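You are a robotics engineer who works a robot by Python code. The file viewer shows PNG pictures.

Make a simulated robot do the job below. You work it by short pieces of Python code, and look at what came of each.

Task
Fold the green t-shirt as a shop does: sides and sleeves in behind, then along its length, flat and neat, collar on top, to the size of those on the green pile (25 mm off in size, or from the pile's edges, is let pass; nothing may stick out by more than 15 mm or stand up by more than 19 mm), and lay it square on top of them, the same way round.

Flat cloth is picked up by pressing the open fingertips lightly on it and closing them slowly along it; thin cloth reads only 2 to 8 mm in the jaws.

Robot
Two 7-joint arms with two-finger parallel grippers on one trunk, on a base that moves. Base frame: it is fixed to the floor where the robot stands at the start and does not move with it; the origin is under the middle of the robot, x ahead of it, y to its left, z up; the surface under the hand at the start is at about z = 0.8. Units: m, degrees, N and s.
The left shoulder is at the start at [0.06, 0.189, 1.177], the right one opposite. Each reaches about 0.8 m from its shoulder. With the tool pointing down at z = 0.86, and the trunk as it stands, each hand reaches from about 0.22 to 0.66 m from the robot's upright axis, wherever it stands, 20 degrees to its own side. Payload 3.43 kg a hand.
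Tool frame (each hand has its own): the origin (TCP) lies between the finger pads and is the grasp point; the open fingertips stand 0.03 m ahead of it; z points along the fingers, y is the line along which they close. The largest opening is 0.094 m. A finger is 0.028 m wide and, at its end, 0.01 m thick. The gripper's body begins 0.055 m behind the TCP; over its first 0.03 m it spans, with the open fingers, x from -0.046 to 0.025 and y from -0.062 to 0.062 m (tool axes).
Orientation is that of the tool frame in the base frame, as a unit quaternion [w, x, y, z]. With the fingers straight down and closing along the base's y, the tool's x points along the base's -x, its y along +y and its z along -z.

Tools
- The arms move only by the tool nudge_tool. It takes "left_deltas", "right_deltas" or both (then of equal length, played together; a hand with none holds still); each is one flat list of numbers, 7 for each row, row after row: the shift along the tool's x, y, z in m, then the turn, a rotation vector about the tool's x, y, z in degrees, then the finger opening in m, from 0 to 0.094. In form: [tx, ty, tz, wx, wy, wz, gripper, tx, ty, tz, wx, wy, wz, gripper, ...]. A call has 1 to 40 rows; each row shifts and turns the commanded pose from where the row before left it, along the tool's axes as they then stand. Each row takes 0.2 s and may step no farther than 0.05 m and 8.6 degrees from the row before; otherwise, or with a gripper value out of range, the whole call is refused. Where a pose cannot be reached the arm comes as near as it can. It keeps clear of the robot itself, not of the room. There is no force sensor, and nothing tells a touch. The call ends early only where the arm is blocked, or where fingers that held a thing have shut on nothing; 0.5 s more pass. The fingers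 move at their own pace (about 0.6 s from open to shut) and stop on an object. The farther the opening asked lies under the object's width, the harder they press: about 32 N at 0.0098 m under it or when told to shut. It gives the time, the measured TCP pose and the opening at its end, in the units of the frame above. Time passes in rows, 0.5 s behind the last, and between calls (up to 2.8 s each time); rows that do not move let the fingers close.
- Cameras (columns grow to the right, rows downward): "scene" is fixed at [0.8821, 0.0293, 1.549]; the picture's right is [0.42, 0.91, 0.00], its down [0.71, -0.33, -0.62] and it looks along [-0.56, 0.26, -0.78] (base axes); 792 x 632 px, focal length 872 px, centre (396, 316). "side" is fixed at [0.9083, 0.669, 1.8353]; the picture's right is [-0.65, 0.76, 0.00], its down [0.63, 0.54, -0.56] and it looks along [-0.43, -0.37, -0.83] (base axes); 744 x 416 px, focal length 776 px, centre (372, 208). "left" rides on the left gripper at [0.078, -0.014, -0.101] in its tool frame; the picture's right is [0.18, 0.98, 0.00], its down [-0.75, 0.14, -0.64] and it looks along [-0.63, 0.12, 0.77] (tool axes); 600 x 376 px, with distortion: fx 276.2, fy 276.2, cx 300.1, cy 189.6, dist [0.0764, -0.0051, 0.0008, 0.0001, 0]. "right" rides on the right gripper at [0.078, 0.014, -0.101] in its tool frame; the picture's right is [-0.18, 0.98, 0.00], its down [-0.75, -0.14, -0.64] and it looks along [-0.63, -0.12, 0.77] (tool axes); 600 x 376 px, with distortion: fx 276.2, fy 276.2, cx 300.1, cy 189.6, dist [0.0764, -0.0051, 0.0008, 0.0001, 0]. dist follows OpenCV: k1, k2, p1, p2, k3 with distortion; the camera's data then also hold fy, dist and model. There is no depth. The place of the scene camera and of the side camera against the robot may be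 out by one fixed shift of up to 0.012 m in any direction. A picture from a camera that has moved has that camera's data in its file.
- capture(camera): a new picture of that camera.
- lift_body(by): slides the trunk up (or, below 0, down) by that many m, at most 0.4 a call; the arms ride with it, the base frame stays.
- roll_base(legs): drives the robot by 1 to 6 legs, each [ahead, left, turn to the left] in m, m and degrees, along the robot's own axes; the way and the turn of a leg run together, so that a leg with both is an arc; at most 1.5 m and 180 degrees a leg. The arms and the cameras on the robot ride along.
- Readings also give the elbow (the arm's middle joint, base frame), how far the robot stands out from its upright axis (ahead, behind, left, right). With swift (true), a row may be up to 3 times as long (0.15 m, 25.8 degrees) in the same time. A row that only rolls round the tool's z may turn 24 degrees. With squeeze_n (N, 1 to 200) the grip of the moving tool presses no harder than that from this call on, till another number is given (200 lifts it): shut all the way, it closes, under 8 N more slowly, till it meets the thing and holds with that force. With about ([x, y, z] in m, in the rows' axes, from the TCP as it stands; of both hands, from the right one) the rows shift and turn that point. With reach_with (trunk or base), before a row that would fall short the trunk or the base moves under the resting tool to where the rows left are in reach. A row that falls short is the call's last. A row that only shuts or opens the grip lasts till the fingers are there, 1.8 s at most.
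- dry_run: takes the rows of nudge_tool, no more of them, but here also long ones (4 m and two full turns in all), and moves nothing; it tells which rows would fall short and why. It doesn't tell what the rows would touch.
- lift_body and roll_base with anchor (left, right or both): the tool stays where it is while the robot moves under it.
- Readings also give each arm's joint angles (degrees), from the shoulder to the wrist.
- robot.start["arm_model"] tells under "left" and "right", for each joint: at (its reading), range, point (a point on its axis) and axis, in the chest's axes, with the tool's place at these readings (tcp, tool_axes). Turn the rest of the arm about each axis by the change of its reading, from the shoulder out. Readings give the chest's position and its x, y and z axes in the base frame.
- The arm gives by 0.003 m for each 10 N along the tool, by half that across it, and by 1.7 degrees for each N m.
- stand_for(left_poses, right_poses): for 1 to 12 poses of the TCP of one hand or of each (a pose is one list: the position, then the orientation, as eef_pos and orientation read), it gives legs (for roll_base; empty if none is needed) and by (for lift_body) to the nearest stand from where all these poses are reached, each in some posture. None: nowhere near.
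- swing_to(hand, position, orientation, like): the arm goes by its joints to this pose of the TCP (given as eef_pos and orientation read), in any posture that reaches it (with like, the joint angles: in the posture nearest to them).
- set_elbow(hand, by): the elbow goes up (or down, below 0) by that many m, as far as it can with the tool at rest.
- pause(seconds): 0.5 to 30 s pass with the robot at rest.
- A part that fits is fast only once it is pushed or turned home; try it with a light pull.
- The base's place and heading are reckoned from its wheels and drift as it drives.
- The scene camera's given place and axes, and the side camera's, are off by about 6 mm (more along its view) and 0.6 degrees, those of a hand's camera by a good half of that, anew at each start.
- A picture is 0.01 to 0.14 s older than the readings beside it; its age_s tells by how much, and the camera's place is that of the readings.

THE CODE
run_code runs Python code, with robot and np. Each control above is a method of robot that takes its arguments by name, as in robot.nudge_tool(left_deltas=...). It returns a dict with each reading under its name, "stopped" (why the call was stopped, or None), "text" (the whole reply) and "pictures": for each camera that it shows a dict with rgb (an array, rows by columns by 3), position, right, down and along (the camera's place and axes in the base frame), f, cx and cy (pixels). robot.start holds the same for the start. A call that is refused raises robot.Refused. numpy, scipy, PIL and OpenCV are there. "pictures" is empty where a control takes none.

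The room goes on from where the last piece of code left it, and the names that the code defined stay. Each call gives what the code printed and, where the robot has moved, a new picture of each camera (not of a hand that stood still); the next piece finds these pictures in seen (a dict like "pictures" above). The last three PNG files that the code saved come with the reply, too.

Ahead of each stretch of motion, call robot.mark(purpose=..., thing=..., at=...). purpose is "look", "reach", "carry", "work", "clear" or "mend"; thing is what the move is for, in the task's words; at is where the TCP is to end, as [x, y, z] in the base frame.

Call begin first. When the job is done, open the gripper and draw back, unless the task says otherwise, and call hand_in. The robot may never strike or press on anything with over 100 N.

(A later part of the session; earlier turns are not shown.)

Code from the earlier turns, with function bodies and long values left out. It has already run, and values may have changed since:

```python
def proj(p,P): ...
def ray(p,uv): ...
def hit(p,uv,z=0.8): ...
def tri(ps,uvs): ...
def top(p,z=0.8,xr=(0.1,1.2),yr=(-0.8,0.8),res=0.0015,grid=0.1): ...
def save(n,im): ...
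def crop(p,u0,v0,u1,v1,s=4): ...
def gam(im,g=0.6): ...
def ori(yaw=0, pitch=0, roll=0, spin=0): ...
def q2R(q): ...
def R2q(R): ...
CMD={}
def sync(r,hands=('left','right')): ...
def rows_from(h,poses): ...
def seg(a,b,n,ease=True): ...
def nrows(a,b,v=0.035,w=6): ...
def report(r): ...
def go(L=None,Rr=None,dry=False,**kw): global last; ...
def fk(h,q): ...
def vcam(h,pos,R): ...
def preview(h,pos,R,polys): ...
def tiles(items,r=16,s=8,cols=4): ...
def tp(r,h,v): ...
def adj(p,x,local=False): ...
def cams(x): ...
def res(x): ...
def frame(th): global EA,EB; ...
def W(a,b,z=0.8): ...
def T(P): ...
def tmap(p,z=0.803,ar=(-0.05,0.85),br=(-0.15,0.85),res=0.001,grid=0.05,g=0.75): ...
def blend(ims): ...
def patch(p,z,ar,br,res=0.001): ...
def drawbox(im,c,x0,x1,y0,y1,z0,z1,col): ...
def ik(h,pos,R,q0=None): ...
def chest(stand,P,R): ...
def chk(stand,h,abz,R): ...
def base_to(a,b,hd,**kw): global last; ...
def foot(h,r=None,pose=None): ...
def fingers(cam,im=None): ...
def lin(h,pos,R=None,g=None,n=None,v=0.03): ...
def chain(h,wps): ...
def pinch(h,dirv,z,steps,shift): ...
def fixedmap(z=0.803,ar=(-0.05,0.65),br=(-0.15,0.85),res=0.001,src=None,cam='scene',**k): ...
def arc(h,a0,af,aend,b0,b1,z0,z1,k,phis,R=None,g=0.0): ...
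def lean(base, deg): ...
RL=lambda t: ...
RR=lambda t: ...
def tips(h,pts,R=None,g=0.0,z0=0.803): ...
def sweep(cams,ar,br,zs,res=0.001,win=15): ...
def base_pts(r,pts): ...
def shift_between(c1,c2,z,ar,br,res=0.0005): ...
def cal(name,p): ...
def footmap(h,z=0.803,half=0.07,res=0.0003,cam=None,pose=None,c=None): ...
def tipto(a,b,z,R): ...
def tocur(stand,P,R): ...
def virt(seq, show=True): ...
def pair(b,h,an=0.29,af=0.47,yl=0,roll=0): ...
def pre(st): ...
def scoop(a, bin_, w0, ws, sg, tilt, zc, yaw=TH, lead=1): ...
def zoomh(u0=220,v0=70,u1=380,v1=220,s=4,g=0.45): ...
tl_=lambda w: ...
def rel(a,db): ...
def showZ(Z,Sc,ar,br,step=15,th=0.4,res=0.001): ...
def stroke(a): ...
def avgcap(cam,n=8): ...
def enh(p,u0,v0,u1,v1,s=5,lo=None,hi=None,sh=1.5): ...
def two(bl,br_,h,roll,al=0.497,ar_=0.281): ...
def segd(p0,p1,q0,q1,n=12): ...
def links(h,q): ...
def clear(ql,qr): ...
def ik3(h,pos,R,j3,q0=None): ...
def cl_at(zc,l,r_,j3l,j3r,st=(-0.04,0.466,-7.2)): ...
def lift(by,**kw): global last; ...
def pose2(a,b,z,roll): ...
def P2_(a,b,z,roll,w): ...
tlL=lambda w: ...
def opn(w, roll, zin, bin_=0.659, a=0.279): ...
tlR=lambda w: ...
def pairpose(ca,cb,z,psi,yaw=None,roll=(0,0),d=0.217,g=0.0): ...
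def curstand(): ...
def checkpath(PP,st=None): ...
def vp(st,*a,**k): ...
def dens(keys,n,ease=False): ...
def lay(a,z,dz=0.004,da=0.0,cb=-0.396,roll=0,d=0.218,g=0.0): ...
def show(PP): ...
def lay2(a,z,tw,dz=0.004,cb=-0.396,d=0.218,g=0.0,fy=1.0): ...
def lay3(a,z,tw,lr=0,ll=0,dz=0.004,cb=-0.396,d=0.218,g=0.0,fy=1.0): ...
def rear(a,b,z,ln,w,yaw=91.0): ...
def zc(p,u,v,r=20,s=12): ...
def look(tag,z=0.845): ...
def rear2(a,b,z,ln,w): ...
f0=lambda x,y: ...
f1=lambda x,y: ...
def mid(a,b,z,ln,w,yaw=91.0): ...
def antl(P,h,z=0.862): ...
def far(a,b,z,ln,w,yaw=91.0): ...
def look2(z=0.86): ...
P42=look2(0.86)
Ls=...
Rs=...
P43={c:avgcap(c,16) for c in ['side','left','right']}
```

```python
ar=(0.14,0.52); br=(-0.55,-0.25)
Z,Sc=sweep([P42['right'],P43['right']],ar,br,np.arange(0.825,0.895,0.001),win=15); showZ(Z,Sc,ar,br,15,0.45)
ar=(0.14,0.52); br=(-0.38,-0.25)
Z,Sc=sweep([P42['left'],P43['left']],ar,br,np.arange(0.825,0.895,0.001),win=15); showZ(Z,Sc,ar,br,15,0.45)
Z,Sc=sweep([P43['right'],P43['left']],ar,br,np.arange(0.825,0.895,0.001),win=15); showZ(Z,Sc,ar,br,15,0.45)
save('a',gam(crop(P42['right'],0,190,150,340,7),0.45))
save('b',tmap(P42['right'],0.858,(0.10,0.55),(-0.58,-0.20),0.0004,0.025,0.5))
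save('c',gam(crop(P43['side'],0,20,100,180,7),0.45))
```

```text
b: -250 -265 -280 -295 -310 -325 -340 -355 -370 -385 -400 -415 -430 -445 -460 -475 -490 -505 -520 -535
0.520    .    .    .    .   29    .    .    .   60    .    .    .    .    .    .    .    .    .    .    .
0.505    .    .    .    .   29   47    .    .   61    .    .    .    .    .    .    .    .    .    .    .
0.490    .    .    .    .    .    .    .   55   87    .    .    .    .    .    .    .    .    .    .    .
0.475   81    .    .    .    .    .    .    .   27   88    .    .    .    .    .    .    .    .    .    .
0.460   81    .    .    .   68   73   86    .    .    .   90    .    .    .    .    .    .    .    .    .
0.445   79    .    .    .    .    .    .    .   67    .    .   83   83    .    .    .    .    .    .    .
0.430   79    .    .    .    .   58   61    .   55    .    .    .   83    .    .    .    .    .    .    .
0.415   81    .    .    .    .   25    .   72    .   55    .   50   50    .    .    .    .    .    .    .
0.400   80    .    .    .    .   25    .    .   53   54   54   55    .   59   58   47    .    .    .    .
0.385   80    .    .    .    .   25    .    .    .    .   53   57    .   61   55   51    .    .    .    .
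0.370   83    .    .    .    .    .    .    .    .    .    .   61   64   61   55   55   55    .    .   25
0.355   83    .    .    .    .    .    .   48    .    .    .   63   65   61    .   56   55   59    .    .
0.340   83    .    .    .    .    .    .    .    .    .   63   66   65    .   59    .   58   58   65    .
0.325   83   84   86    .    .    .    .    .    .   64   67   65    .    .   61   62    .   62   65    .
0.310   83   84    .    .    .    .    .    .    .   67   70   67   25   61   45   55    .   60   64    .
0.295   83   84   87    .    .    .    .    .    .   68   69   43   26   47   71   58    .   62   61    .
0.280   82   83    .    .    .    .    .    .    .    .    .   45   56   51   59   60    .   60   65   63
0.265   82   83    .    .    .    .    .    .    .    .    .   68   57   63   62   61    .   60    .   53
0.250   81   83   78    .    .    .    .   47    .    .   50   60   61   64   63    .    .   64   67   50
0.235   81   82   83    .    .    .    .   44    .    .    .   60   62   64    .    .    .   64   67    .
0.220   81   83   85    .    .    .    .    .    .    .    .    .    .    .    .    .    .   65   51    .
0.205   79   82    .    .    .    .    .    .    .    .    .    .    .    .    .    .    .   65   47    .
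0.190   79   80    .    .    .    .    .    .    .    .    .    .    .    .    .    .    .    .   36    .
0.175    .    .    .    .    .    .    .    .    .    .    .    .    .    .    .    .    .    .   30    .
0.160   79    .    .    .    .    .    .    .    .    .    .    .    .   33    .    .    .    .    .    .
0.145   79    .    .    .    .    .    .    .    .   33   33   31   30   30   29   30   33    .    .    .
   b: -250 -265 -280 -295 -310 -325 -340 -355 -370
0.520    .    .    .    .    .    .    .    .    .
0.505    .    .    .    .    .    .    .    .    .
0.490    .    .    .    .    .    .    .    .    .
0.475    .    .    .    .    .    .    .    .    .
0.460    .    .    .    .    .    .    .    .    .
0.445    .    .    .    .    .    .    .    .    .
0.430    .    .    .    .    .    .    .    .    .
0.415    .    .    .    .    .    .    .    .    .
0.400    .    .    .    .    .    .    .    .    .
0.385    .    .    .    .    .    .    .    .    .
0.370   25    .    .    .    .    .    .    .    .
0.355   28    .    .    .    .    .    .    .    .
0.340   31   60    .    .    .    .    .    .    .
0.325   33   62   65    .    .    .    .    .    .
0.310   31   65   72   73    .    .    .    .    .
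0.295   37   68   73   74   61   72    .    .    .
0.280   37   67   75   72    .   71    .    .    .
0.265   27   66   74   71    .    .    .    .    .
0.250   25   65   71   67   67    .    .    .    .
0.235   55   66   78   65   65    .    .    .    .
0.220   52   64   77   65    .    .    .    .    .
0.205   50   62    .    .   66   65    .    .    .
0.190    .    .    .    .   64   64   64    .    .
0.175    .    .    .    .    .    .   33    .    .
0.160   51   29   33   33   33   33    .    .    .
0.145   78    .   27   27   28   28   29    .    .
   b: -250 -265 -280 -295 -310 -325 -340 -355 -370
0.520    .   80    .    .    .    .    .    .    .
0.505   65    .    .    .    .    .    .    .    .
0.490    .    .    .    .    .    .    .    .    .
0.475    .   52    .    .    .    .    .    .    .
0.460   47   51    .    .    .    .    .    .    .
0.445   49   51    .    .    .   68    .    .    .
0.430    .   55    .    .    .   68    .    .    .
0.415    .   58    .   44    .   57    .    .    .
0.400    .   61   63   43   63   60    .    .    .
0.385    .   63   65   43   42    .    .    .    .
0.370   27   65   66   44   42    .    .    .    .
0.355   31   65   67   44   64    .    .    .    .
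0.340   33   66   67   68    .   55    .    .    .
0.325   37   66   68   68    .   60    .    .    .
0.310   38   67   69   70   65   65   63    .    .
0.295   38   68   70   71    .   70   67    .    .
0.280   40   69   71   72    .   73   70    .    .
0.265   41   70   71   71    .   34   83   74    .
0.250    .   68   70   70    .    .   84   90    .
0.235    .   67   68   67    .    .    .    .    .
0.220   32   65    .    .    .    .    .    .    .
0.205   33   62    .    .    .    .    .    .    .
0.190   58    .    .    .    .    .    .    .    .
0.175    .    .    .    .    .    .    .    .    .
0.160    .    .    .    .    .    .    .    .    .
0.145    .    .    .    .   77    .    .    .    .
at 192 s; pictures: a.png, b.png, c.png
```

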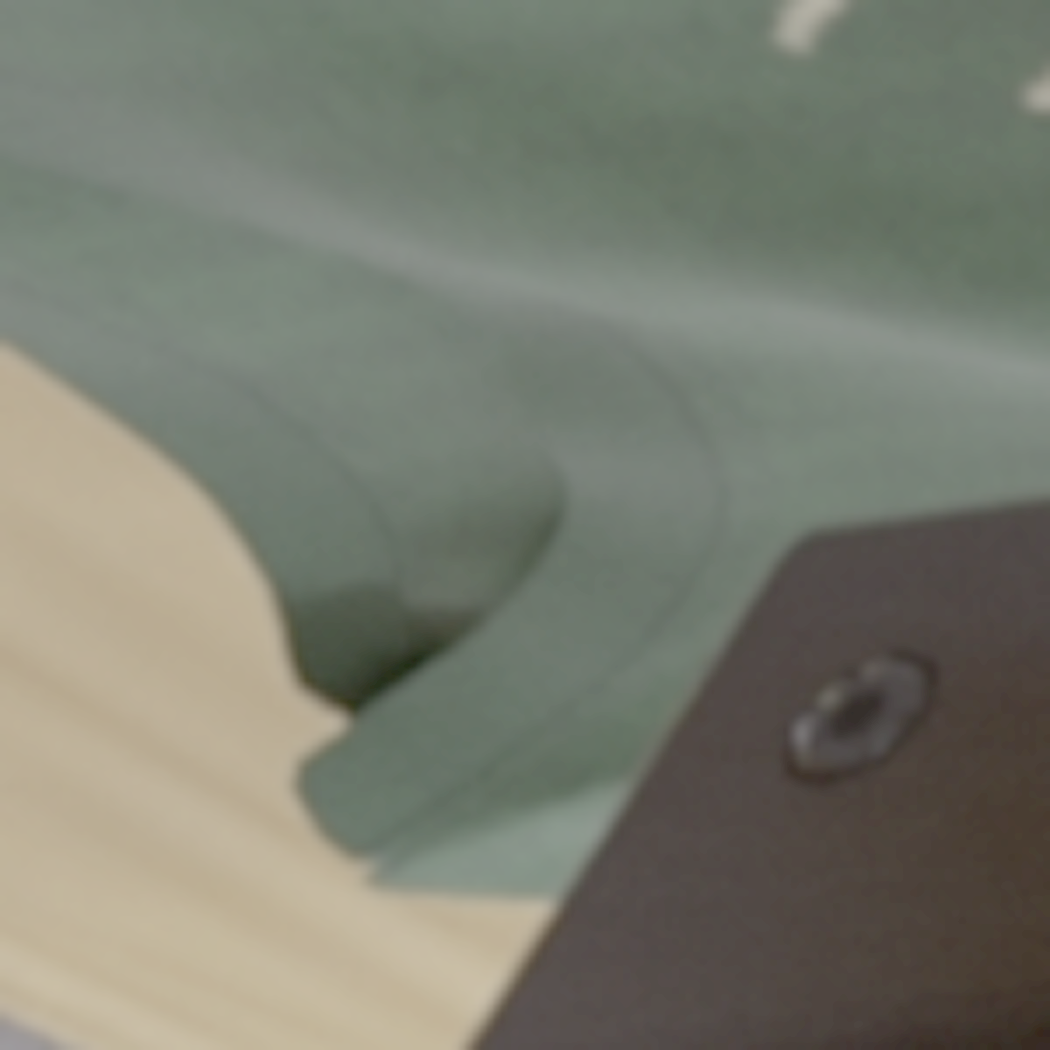

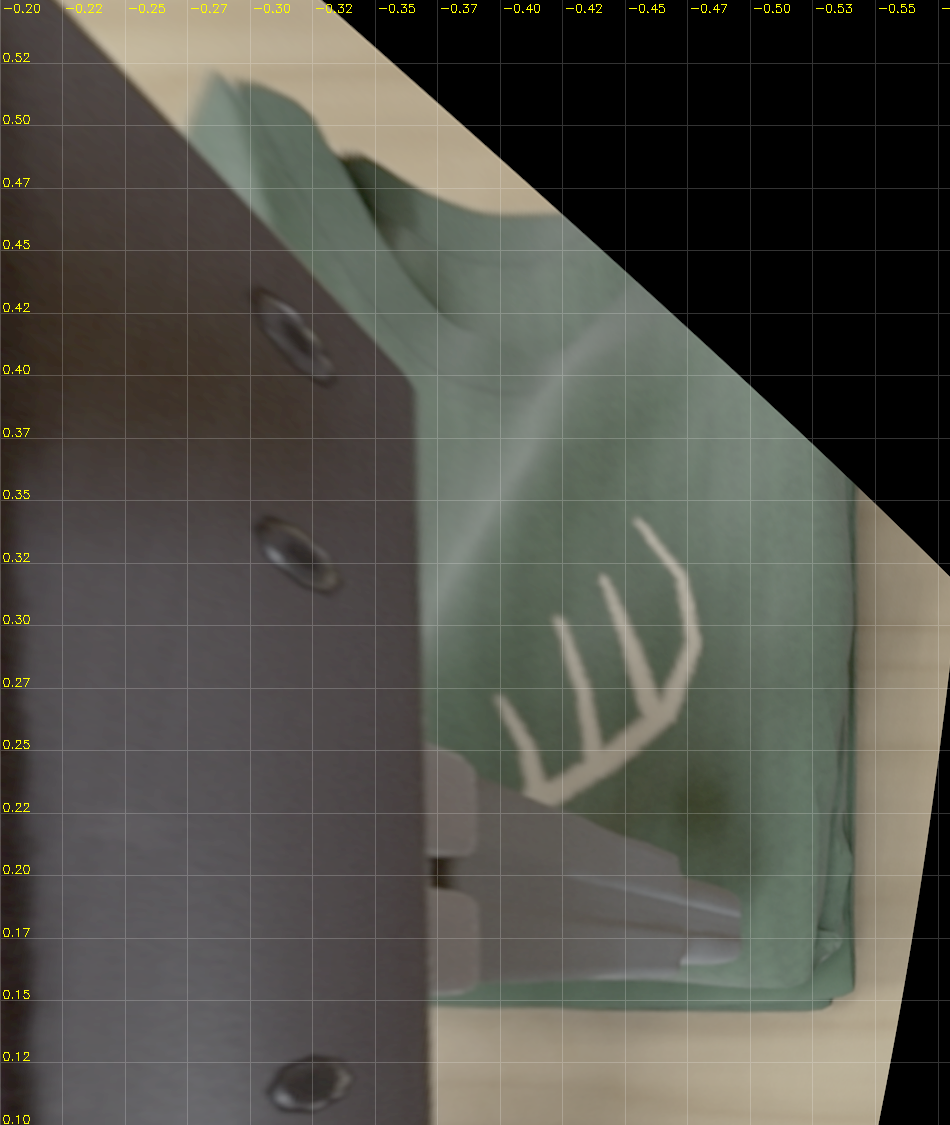

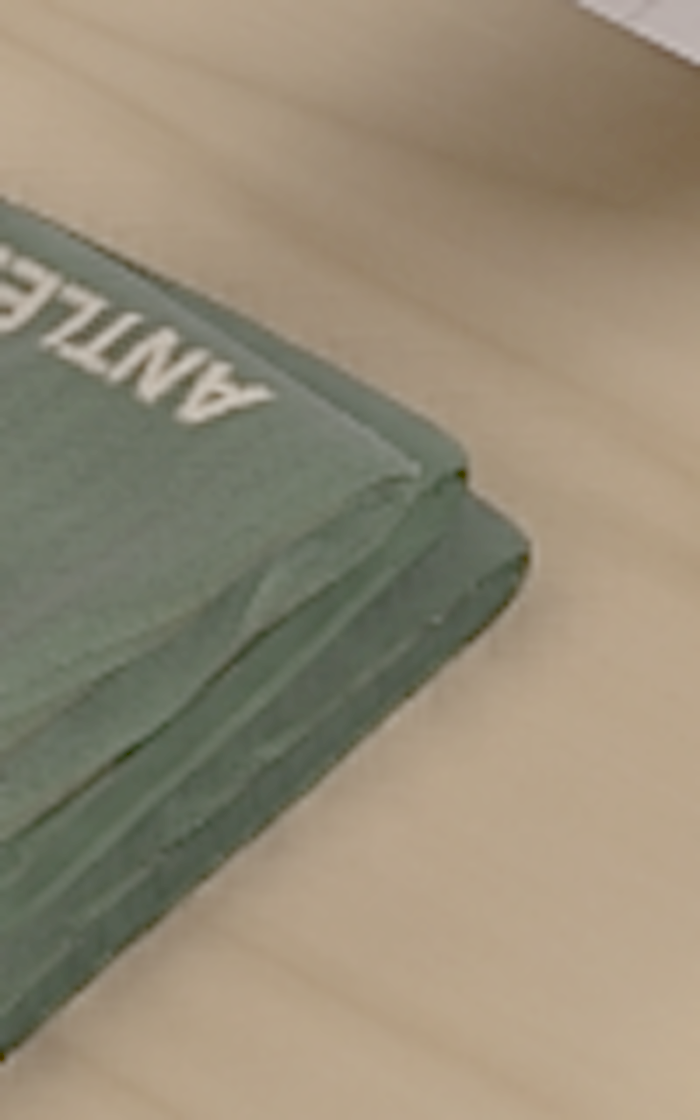

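```python
zs=[1.005,0.975,0.94,0.905,0.88,0.865,0.855,0.8495,0.8485,0.8485]
fr=[0.1,0.3,0.6,0.85,1,1,1,1,1,1]
Ls=[mid(0.315+(0.283-0.315)*f,-0.303+(-0.281+0.303)*f,z,0,0.094+(0.04-0.094)*min(1,f*1.3)) for z,f in zip(zs,fr)]
Rs=[mid(0.315+(0.270-0.315)*f,-0.498+(-0.517+0.498)*f,z,0,0.094+(0.065-0.094)*min(1,f*1.3)) for z,f in zip(zs,fr)]
r=go(Ls,Rs,dry=True)
if 'every row' in r['text']:
    robot.mark(purpose='work',thing='green t-shirt',at=[float(x) for x in Ls[-1][0]])
    r=go(Ls,Rs)
    P44=look2(0.855)
```

```text
every row is in reach
t 193.6 stopped None base [0.3093, -0.3881, 8.9] chest [0.3077, -0.3905, 1.2373]
  left [ 0.6736 -0.3392  0.8798] err mm [0.2 1.2 1.3] ang 0.4 w 0.0403 j [-32.1, 46.3, 32.6, 89.7, 1.1, 11.1, 121.9]
  right [ 0.6965 -0.5735  0.8798] err mm [-0.9  2.   1.3] ang 0.4 w 0.0644 j [9.7, 36.4, 45.0, 96.6, -12.7, 2.0, -88.2]
at 194 s; pictures: scene, right, left, side, a.png, b.png, c.png
```

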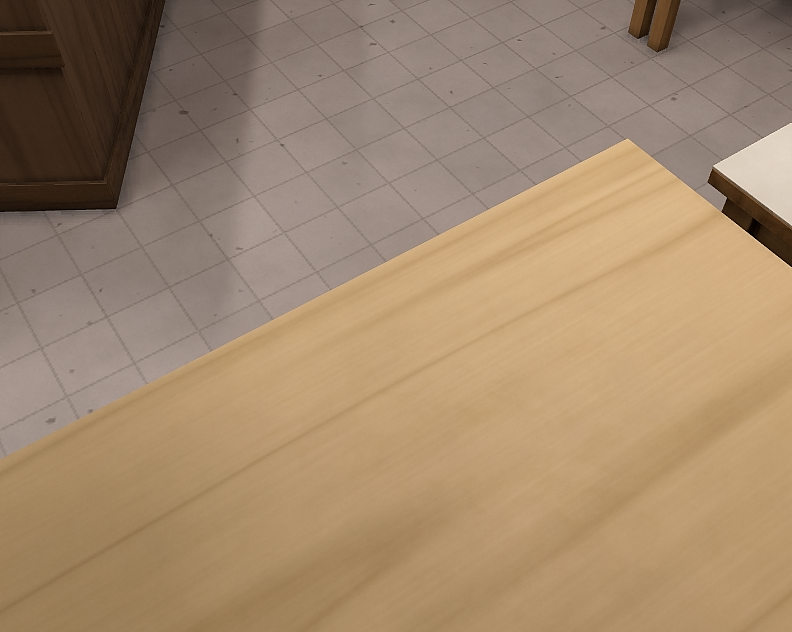

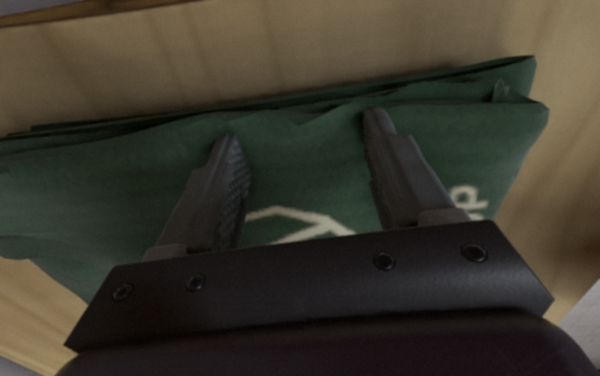

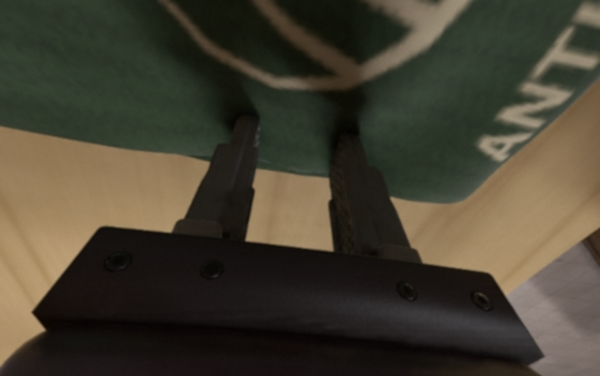

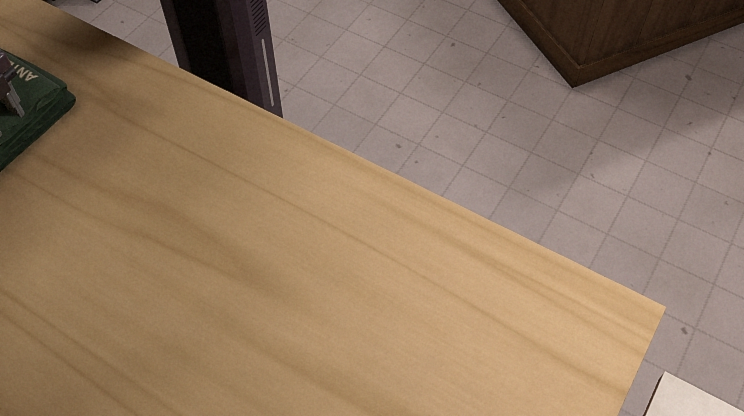

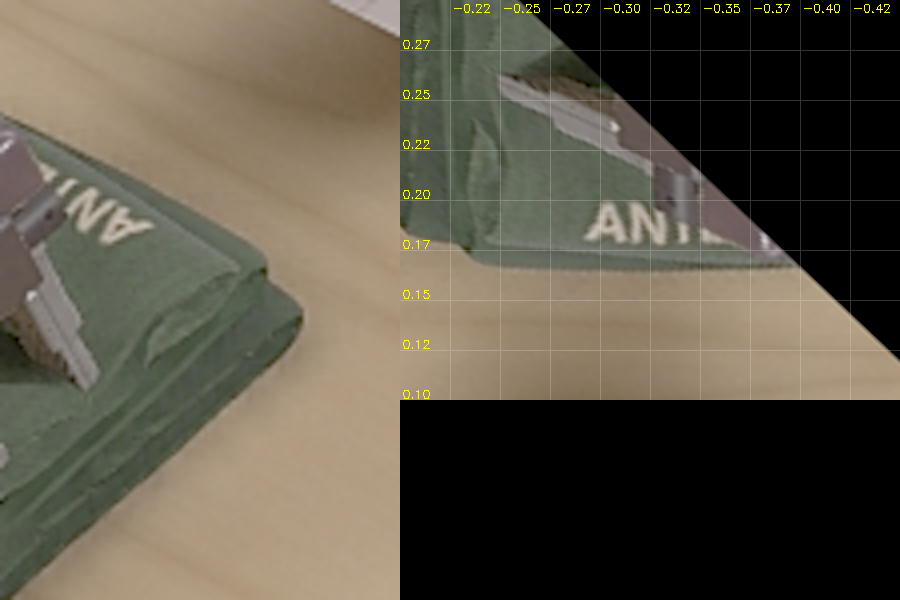

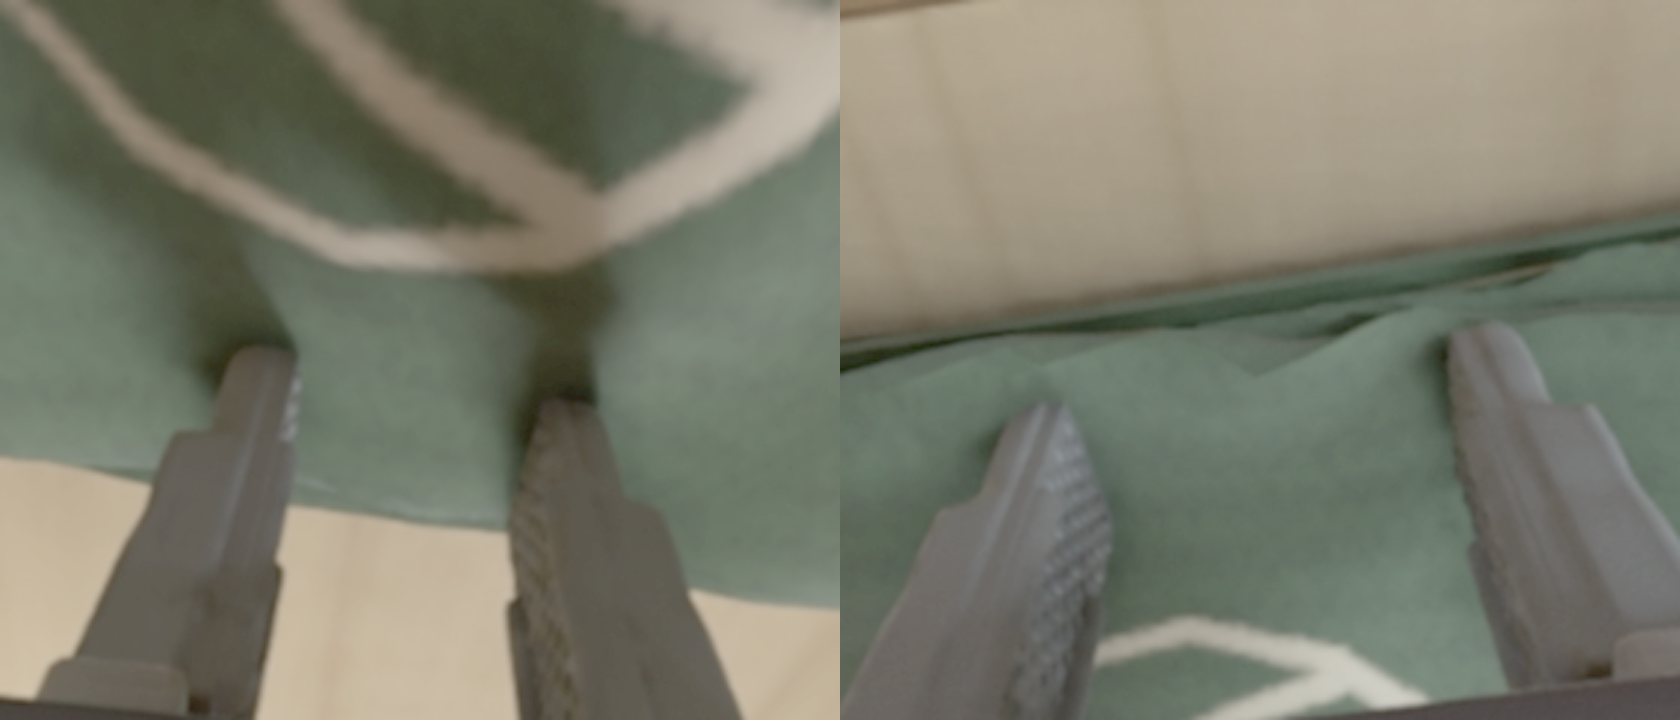

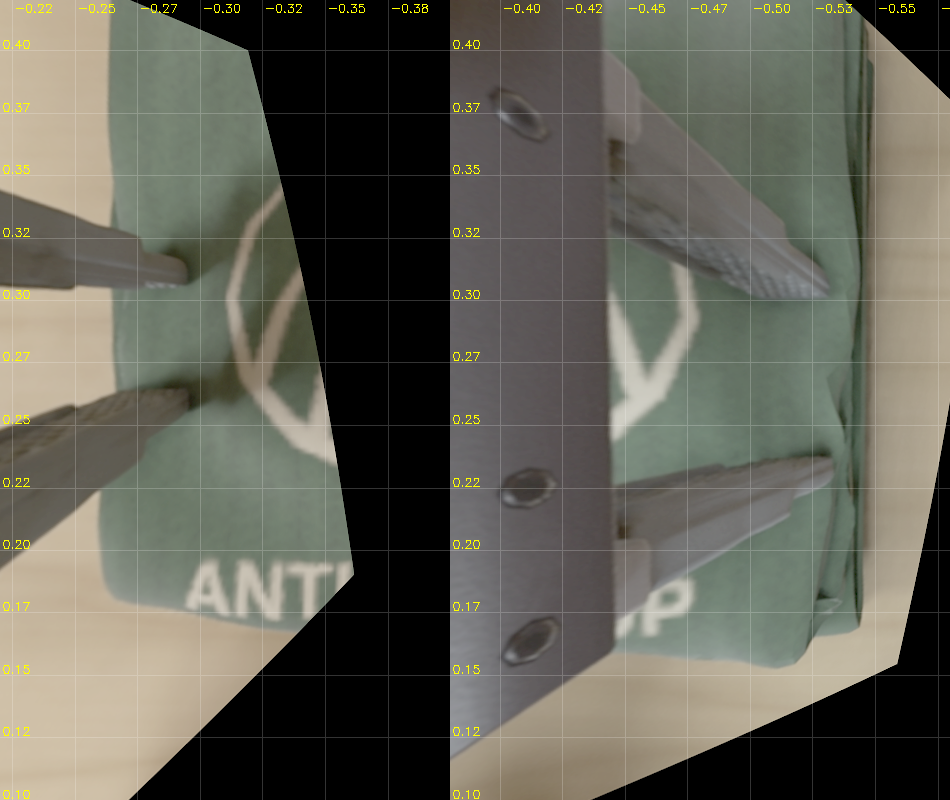

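```python
Ls=[mid(0.283,-0.281,0.858,0,0.04),mid(0.286,-0.281,0.878,0,0.04),mid(0.300,-0.283,0.900,0,0.045),mid(0.332,-0.287,0.916,0,0.05),mid(0.372,-0.292,0.922,1,0.055),mid(0.412,-0.297,0.922,2,0.06),mid(0.447,-0.301,0.918,3,0.06),mid(0.472,-0.304,0.912,4,0.06),mid(0.485,-0.305,0.908,5,0.06)]
Rs=[mid(0.270,-0.517,0.858,0,0.065),mid(0.271,-0.517,0.878,0,0.065),mid(0.277,-0.517,0.900,0,0.07),mid(0.290,-0.517,0.920,0,0.08),mid(0.308,-0.517,0.937,0,0.09),mid(0.326,-0.517,0.950,0,0.094),mid(0.342,-0.517,0.959,0,0.094),mid(0.353,-0.517,0.964,0,0.094),mid(0.358,-0.517,0.966,0,0.094)]
r=go(Ls,Rs,dry=True)
if 'every row' in r['text']:
    robot.mark(purpose='reach',thing='green t-shirt',at=[float(x) for x in Ls[-1][0]])
    r=go(Ls,Rs)
    P45={c:avgcap(c,16) for c in ['side','left','right']}
    save('a',gam(crop(P45['left'],170,0,420,200,5),0.45))
    save('b',gam(crop(P45['right'],60,0,560,280,3),0.45))
    save('c',np.hstack([tmap(P45['left'],0.858,(0.25,0.55),(-0.42,-0.22),0.0004,0.025,0.5),tmap(P45['right'],0.858,(0.25,0.55),(-0.58,-0.25),0.0004,0.025,0.5)]))
```

```text
every row is in reach
t 196.1 stopped None base [0.3093, -0.3881, 8.9] chest [0.3091, -0.3905, 1.2406]
  left [ 0.874  -0.3318  0.9379] err mm [-0.1  1.1  0. ] ang 0.2 w 0.0597 j [-24.0, 67.2, 13.1, 50.6, -2.9, 44.3, 116.9]
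  right [ 0.7832 -0.5591  0.9966] err mm [-1.2  2.6  0.6] ang 0.4 w 0.0937 j [7.5, 34.3, 21.1, 99.7, -0.6, 24.6, -98.2]
at 196 s; pictures: scene, right, left, side, a.png, b.png, c.png
```

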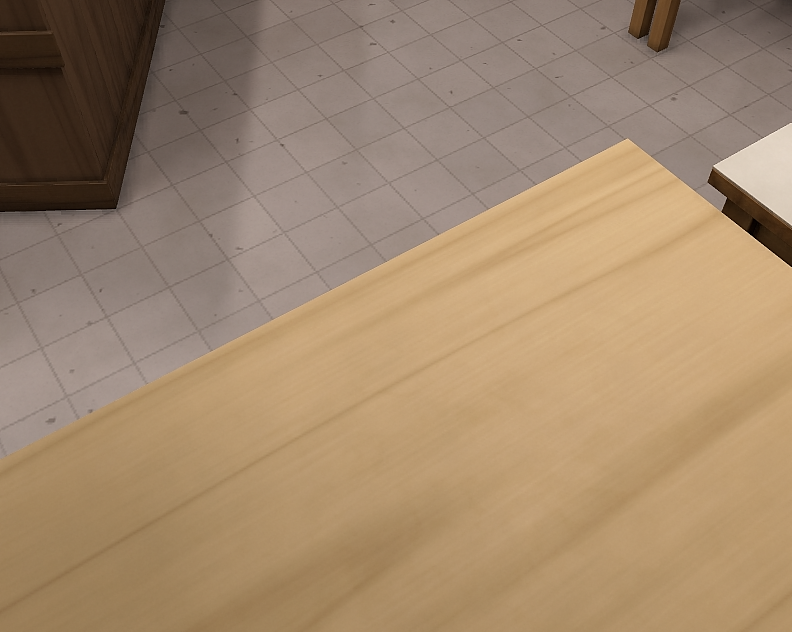

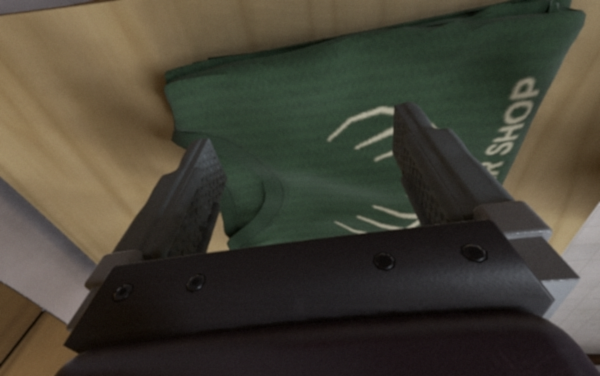

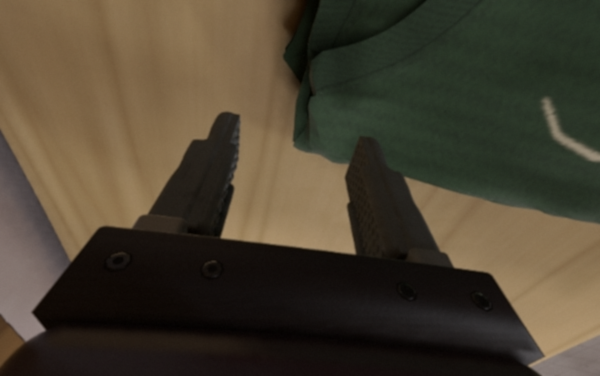

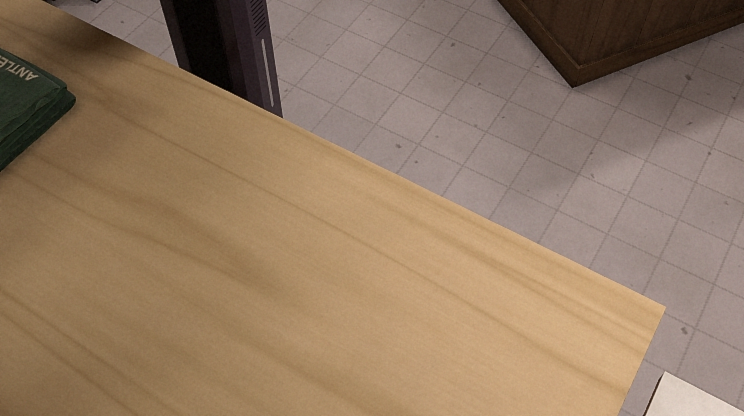

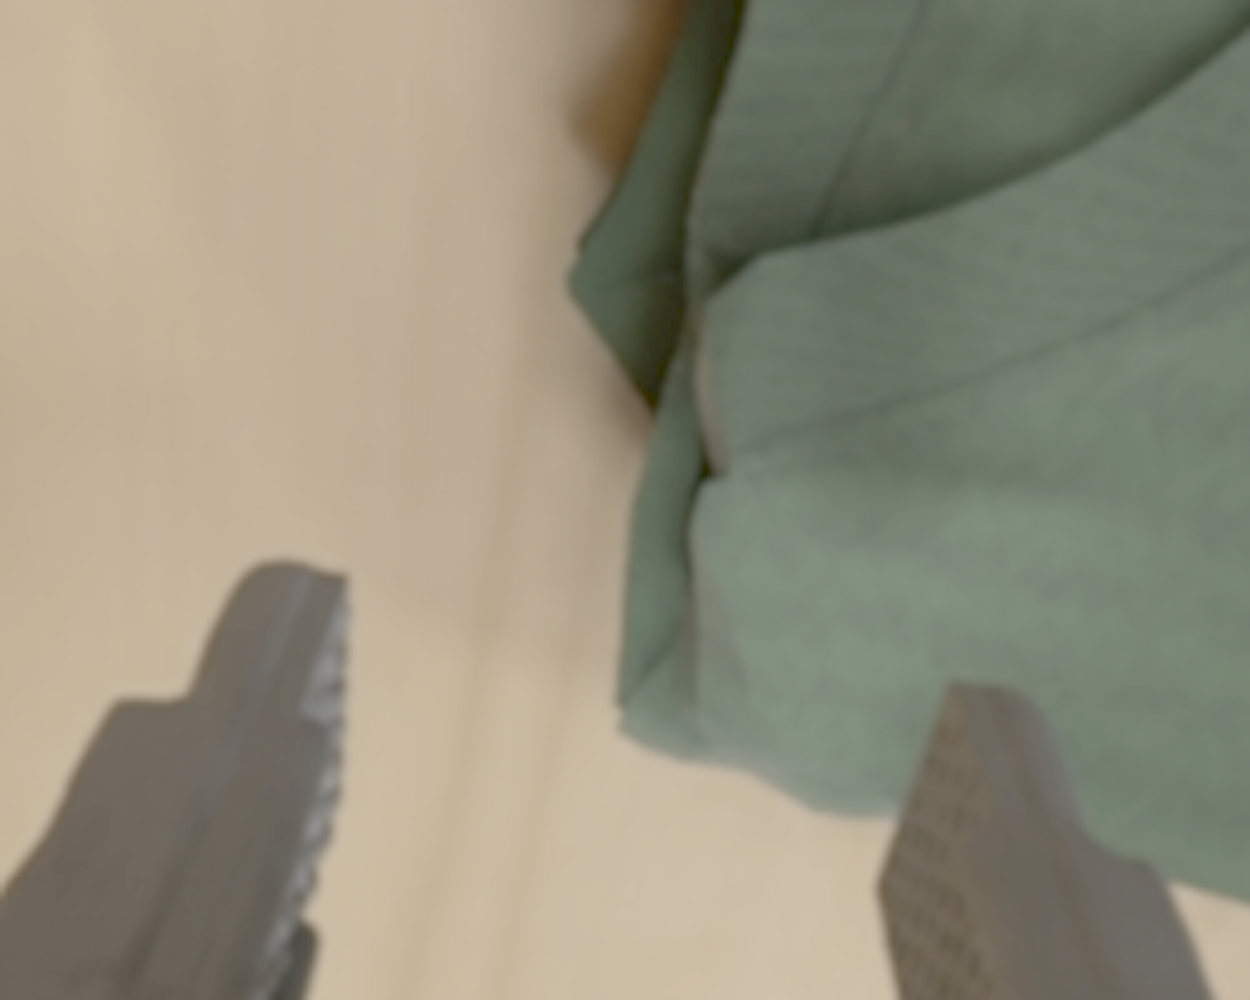

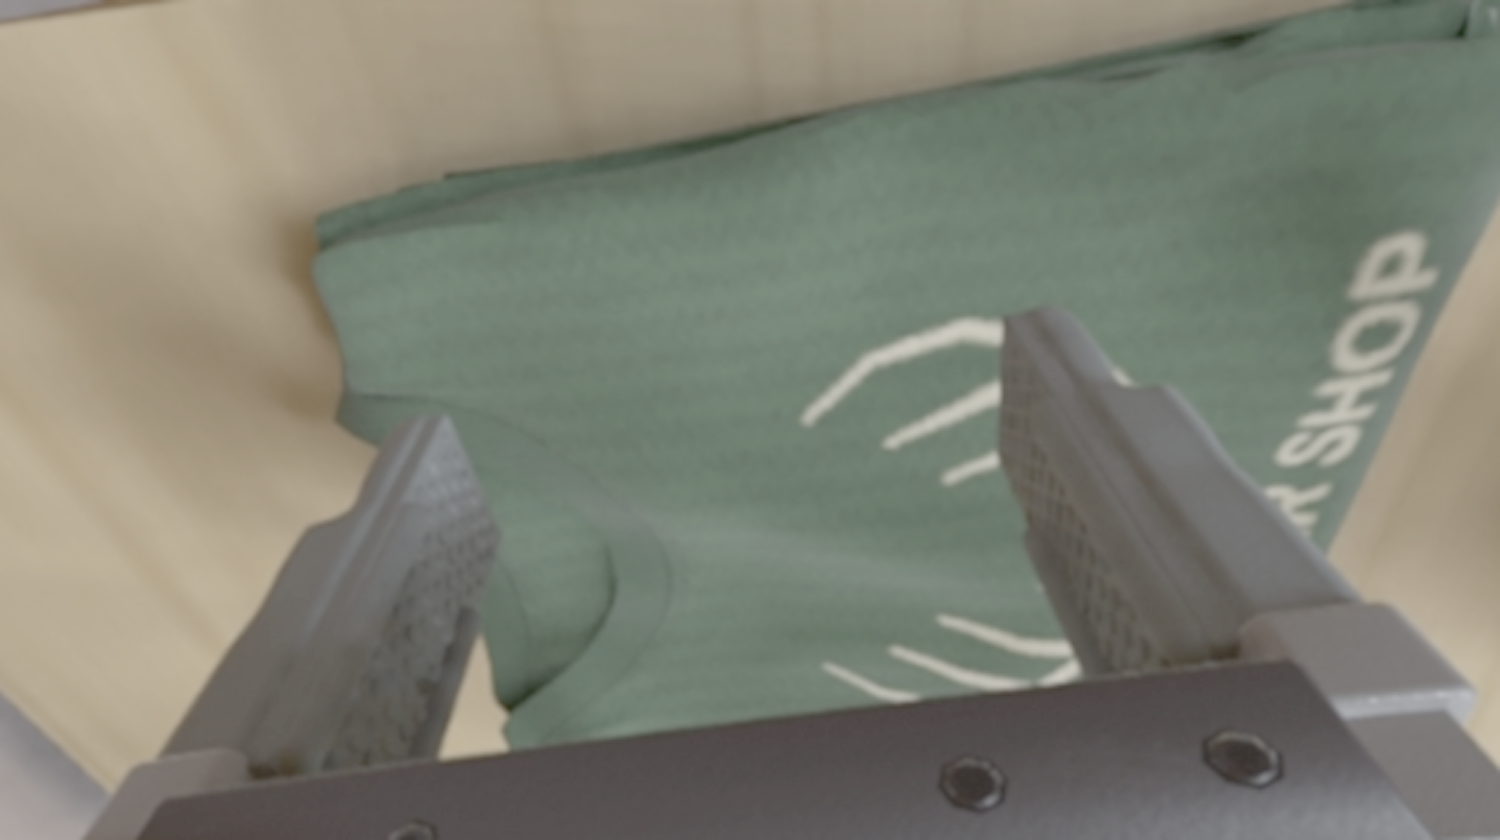

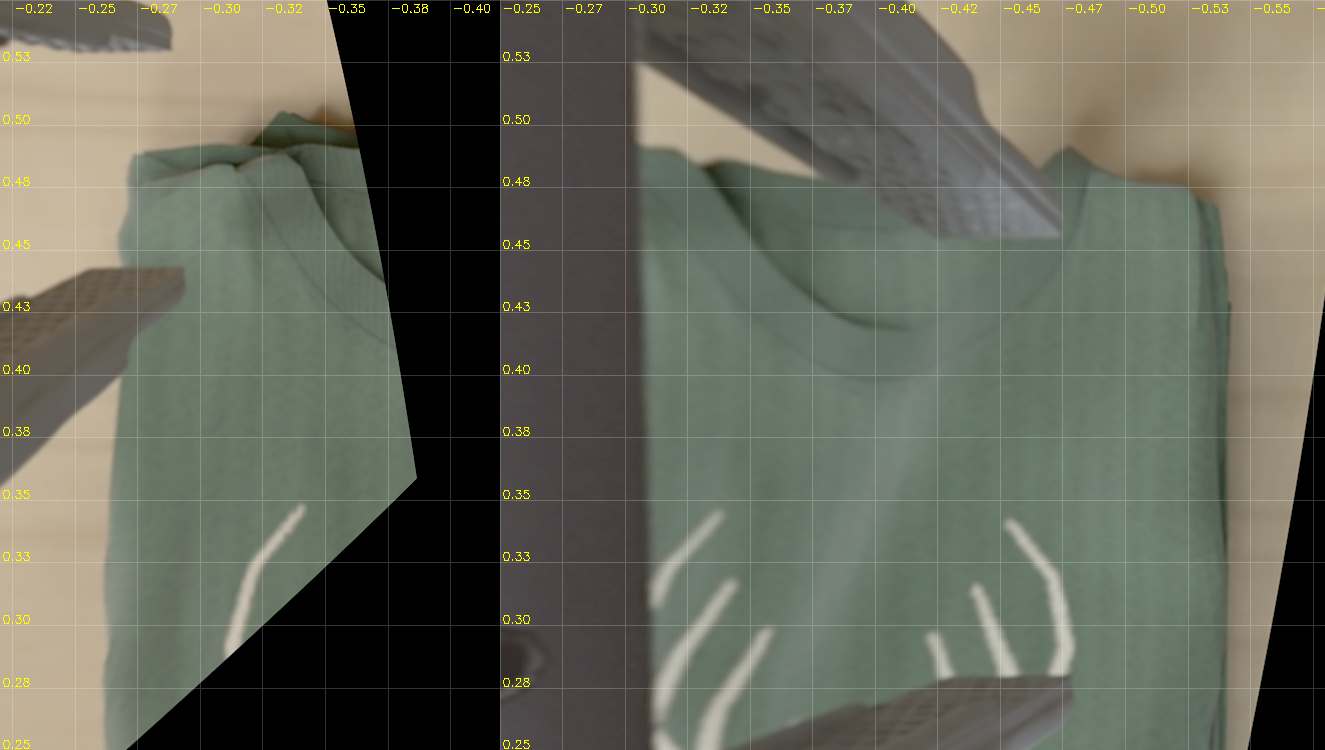

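```python
Ls=[mid(0.486,-0.311,0.902,5,0.035),mid(0.486,-0.318,0.894,5,0.012),mid(0.486,-0.323,0.886,5,0.0),mid(0.485,-0.324,0.879,5,0.0),mid(0.483,-0.324,0.873,5,0.0),mid(0.478,-0.324,0.867,5,0.0),mid(0.473,-0.324,0.861,5,0.0),mid(0.470,-0.324,0.855,5,0.0),mid(0.469,-0.324,0.850,5,0.0)]
checkpath([(l,CMD['right']) for l in Ls[-2:]])
r=go(Ls,None,dry=True)
if 'every row' in r['text']:
    robot.mark(purpose='work',thing='green t-shirt',at=[float(x) for x in Ls[-1][0]])
    r=go(Ls,None)
    P46={c:avgcap(c,10) for c in ['side','left','right']}
    save('a',gam(crop(P46['left'],190,20,440,220,5),0.45))
    save('b',gam(crop(P46['right'],140,130,400,270,5),0.45))
    save('c',tmap(P46['left'],0.852,(0.30,0.55),(-0.42,-0.22),0.0004,0.025,0.5))
```

```text
[-27  75  13  46  -3  42 120] [  8  35  21  99   0  25 -99] 0 0 (93, 'cam', 'hand')
[-27  76  13  45  -3  41 120] [  8  35  21  99   0  25 -99] 0 0 (94, 'cam', 'hand')
every row is in reach
t 198.2 stopped None base [0.3093, -0.3881, 8.9] chest [0.3091, -0.3906, 1.2406]
  left [ 0.8617 -0.3529  0.8803] err mm [0.5 1.3 0.4] ang 0.3 w 0.0 j [-26.6, 74.9, 13.6, 46.3, -3.5, 40.4, 120.1]
  right [ 0.7836 -0.5595  0.9963] err mm [-0.8  2.2  0.3] ang 0.2 w 0.0937 j [7.6, 34.4, 21.1, 99.6, -0.6, 24.6, -98.2]
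at 198 s; pictures: scene, left, side, a.png, b.png, c.png
```

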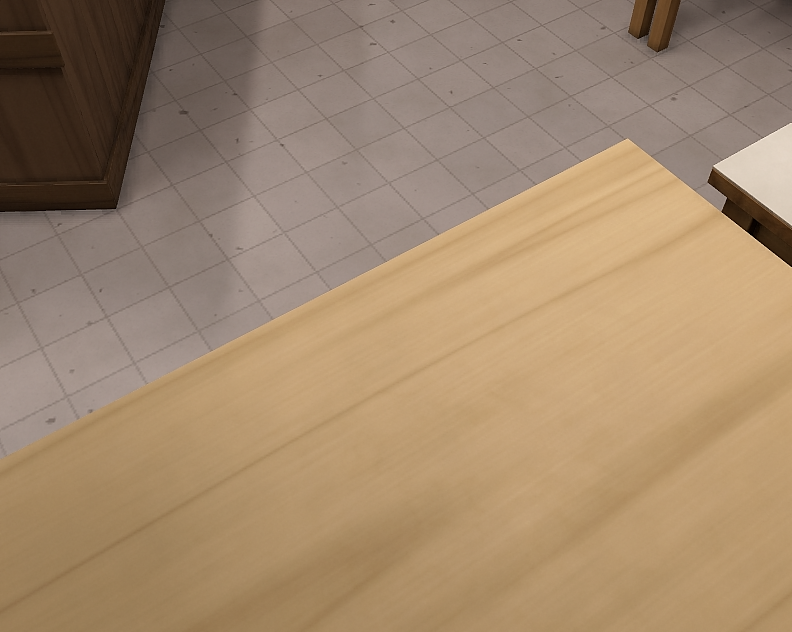

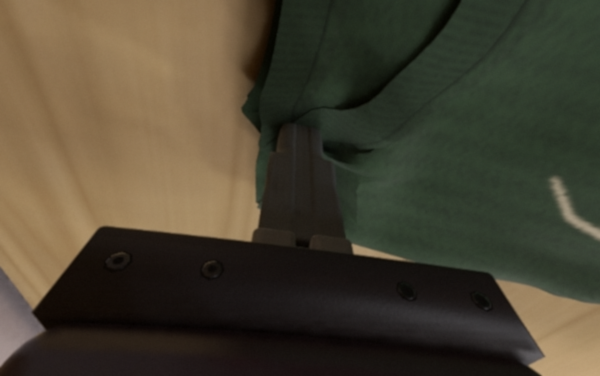

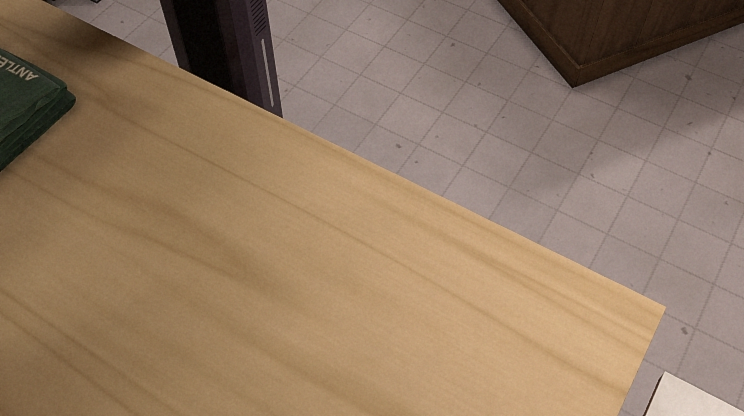

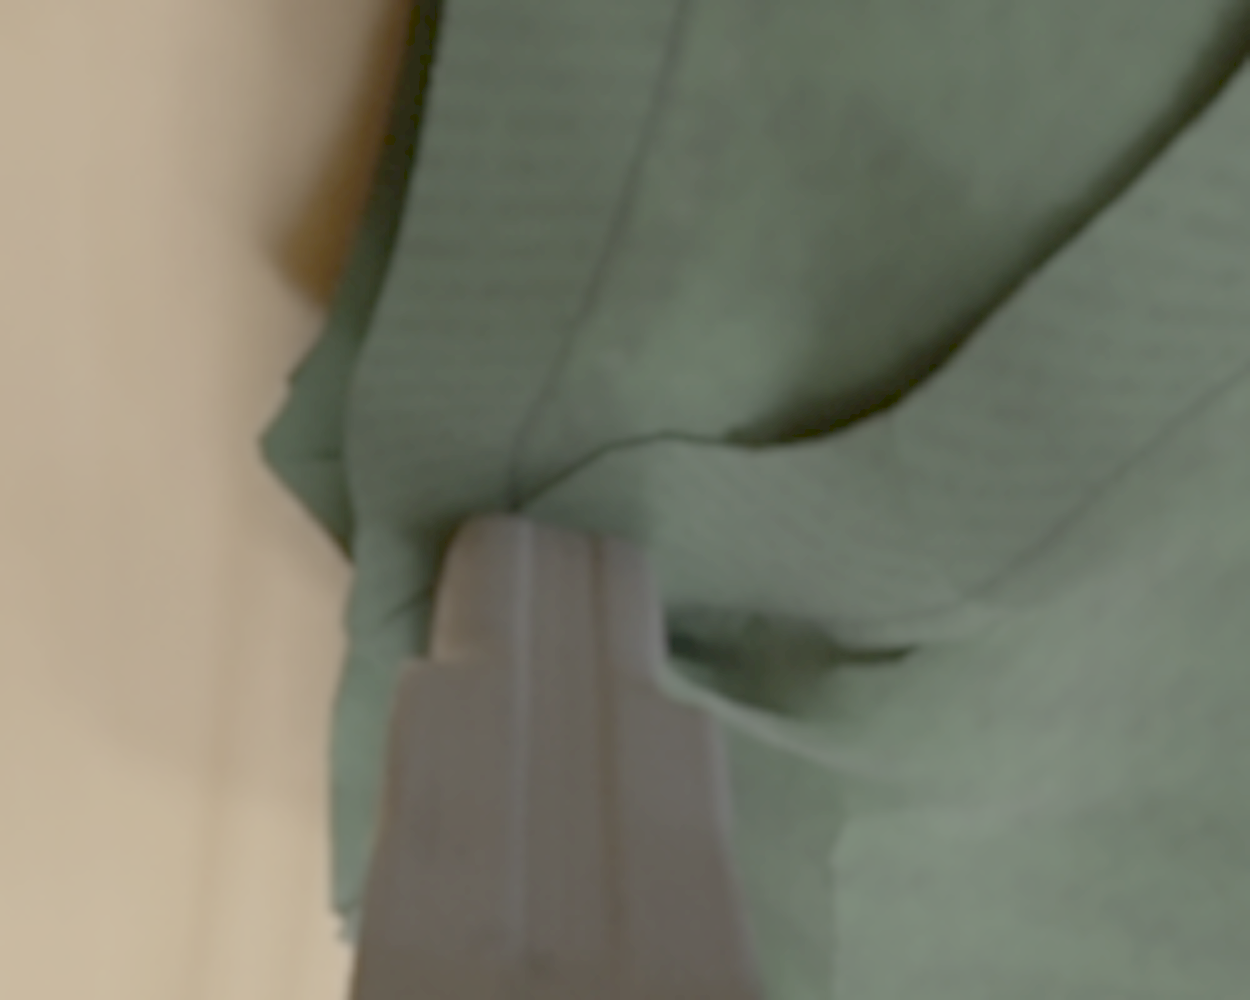

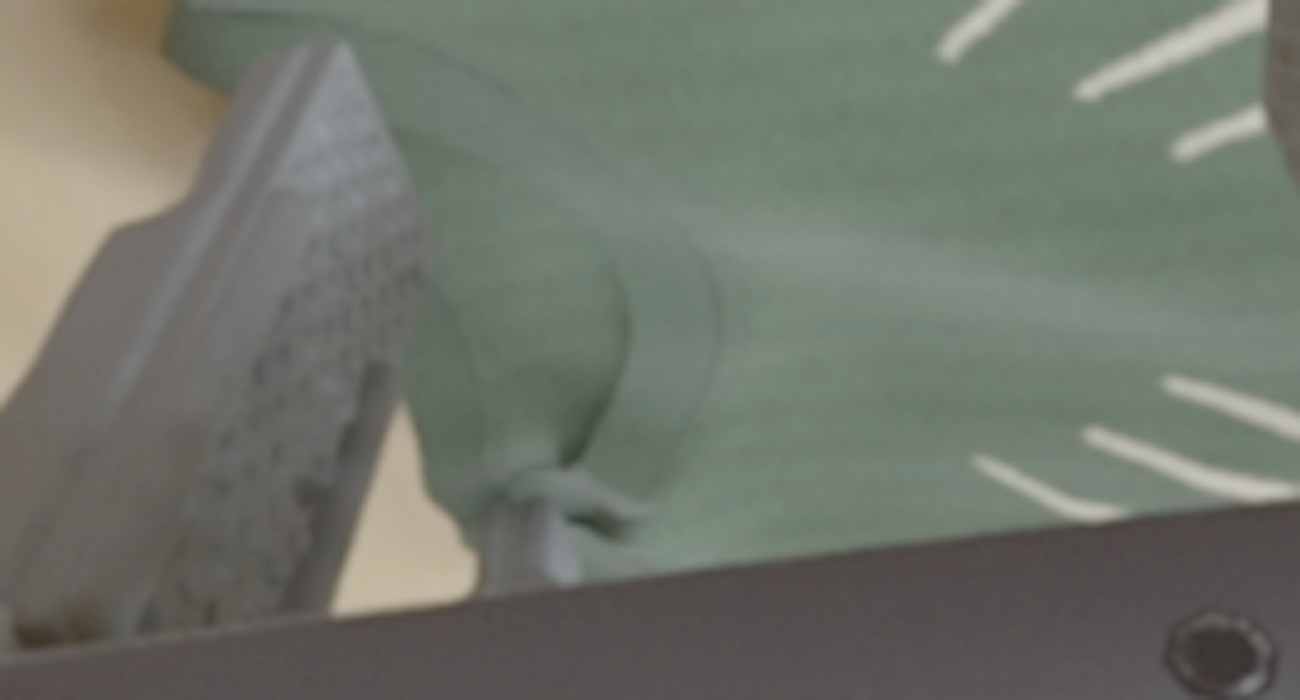

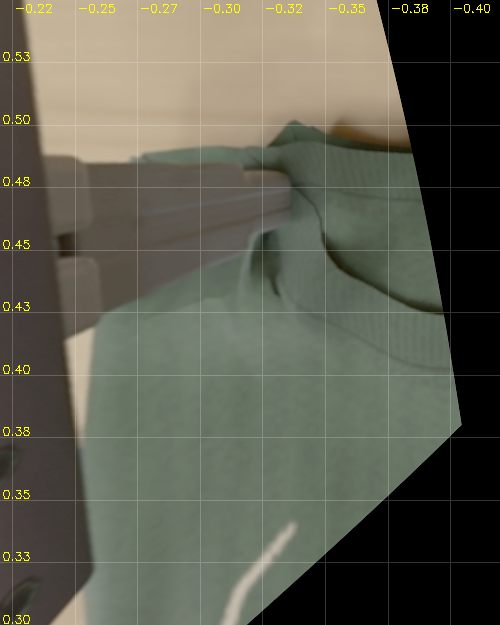

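```python
Ls=[mid(0.471,-0.324,0.856,5,0.0),mid(0.474,-0.322,0.870,5,0.0),mid(0.474,-0.316,0.886,5,0.02),mid(0.472,-0.310,0.896,4,0.05),mid(0.470,-0.307,0.900,4,0.07)]
robot.mark(purpose='clear',thing='green t-shirt',at=[float(x) for x in Ls[-1][0]])
r=go(Ls,None)
P47={c:avgcap(c,10) for c in ['side','left','right']}
save('a',gam(crop(P47['left'],190,0,440,200,5),0.45))
save('b',gam(crop(P47['right'],140,130,400,270,5),0.45))
save('c',np.hstack([tmap(P47['left'],0.856,(0.30,0.55),(-0.42,-0.22),0.0004,0.025,0.5),tmap(P47['right'],0.856,(0.30,0.55),(-0.45,-0.25),0.0004,0.025,0.5)]))
```

```text
t 199.6 stopped None base [0.3093, -0.3881, 8.9] chest [0.309, -0.3905, 1.2406]
  left [ 0.8598 -0.3356  0.93  ] err mm [-0.3  1.5  0.1] ang 0.3 w 0.0702 j [-24.7, 65.5, 15.2, 53.0, -2.6, 42.3, 117.5]
  right [ 0.7836 -0.5594  0.9963] err mm [-0.8  2.3  0.3] ang 0.2 w 0.0937 j [7.6, 34.4, 21.1, 99.6, -0.6, 24.6, -98.2]
at 200 s; pictures: scene, left, side, a.png, b.png, c.png
```

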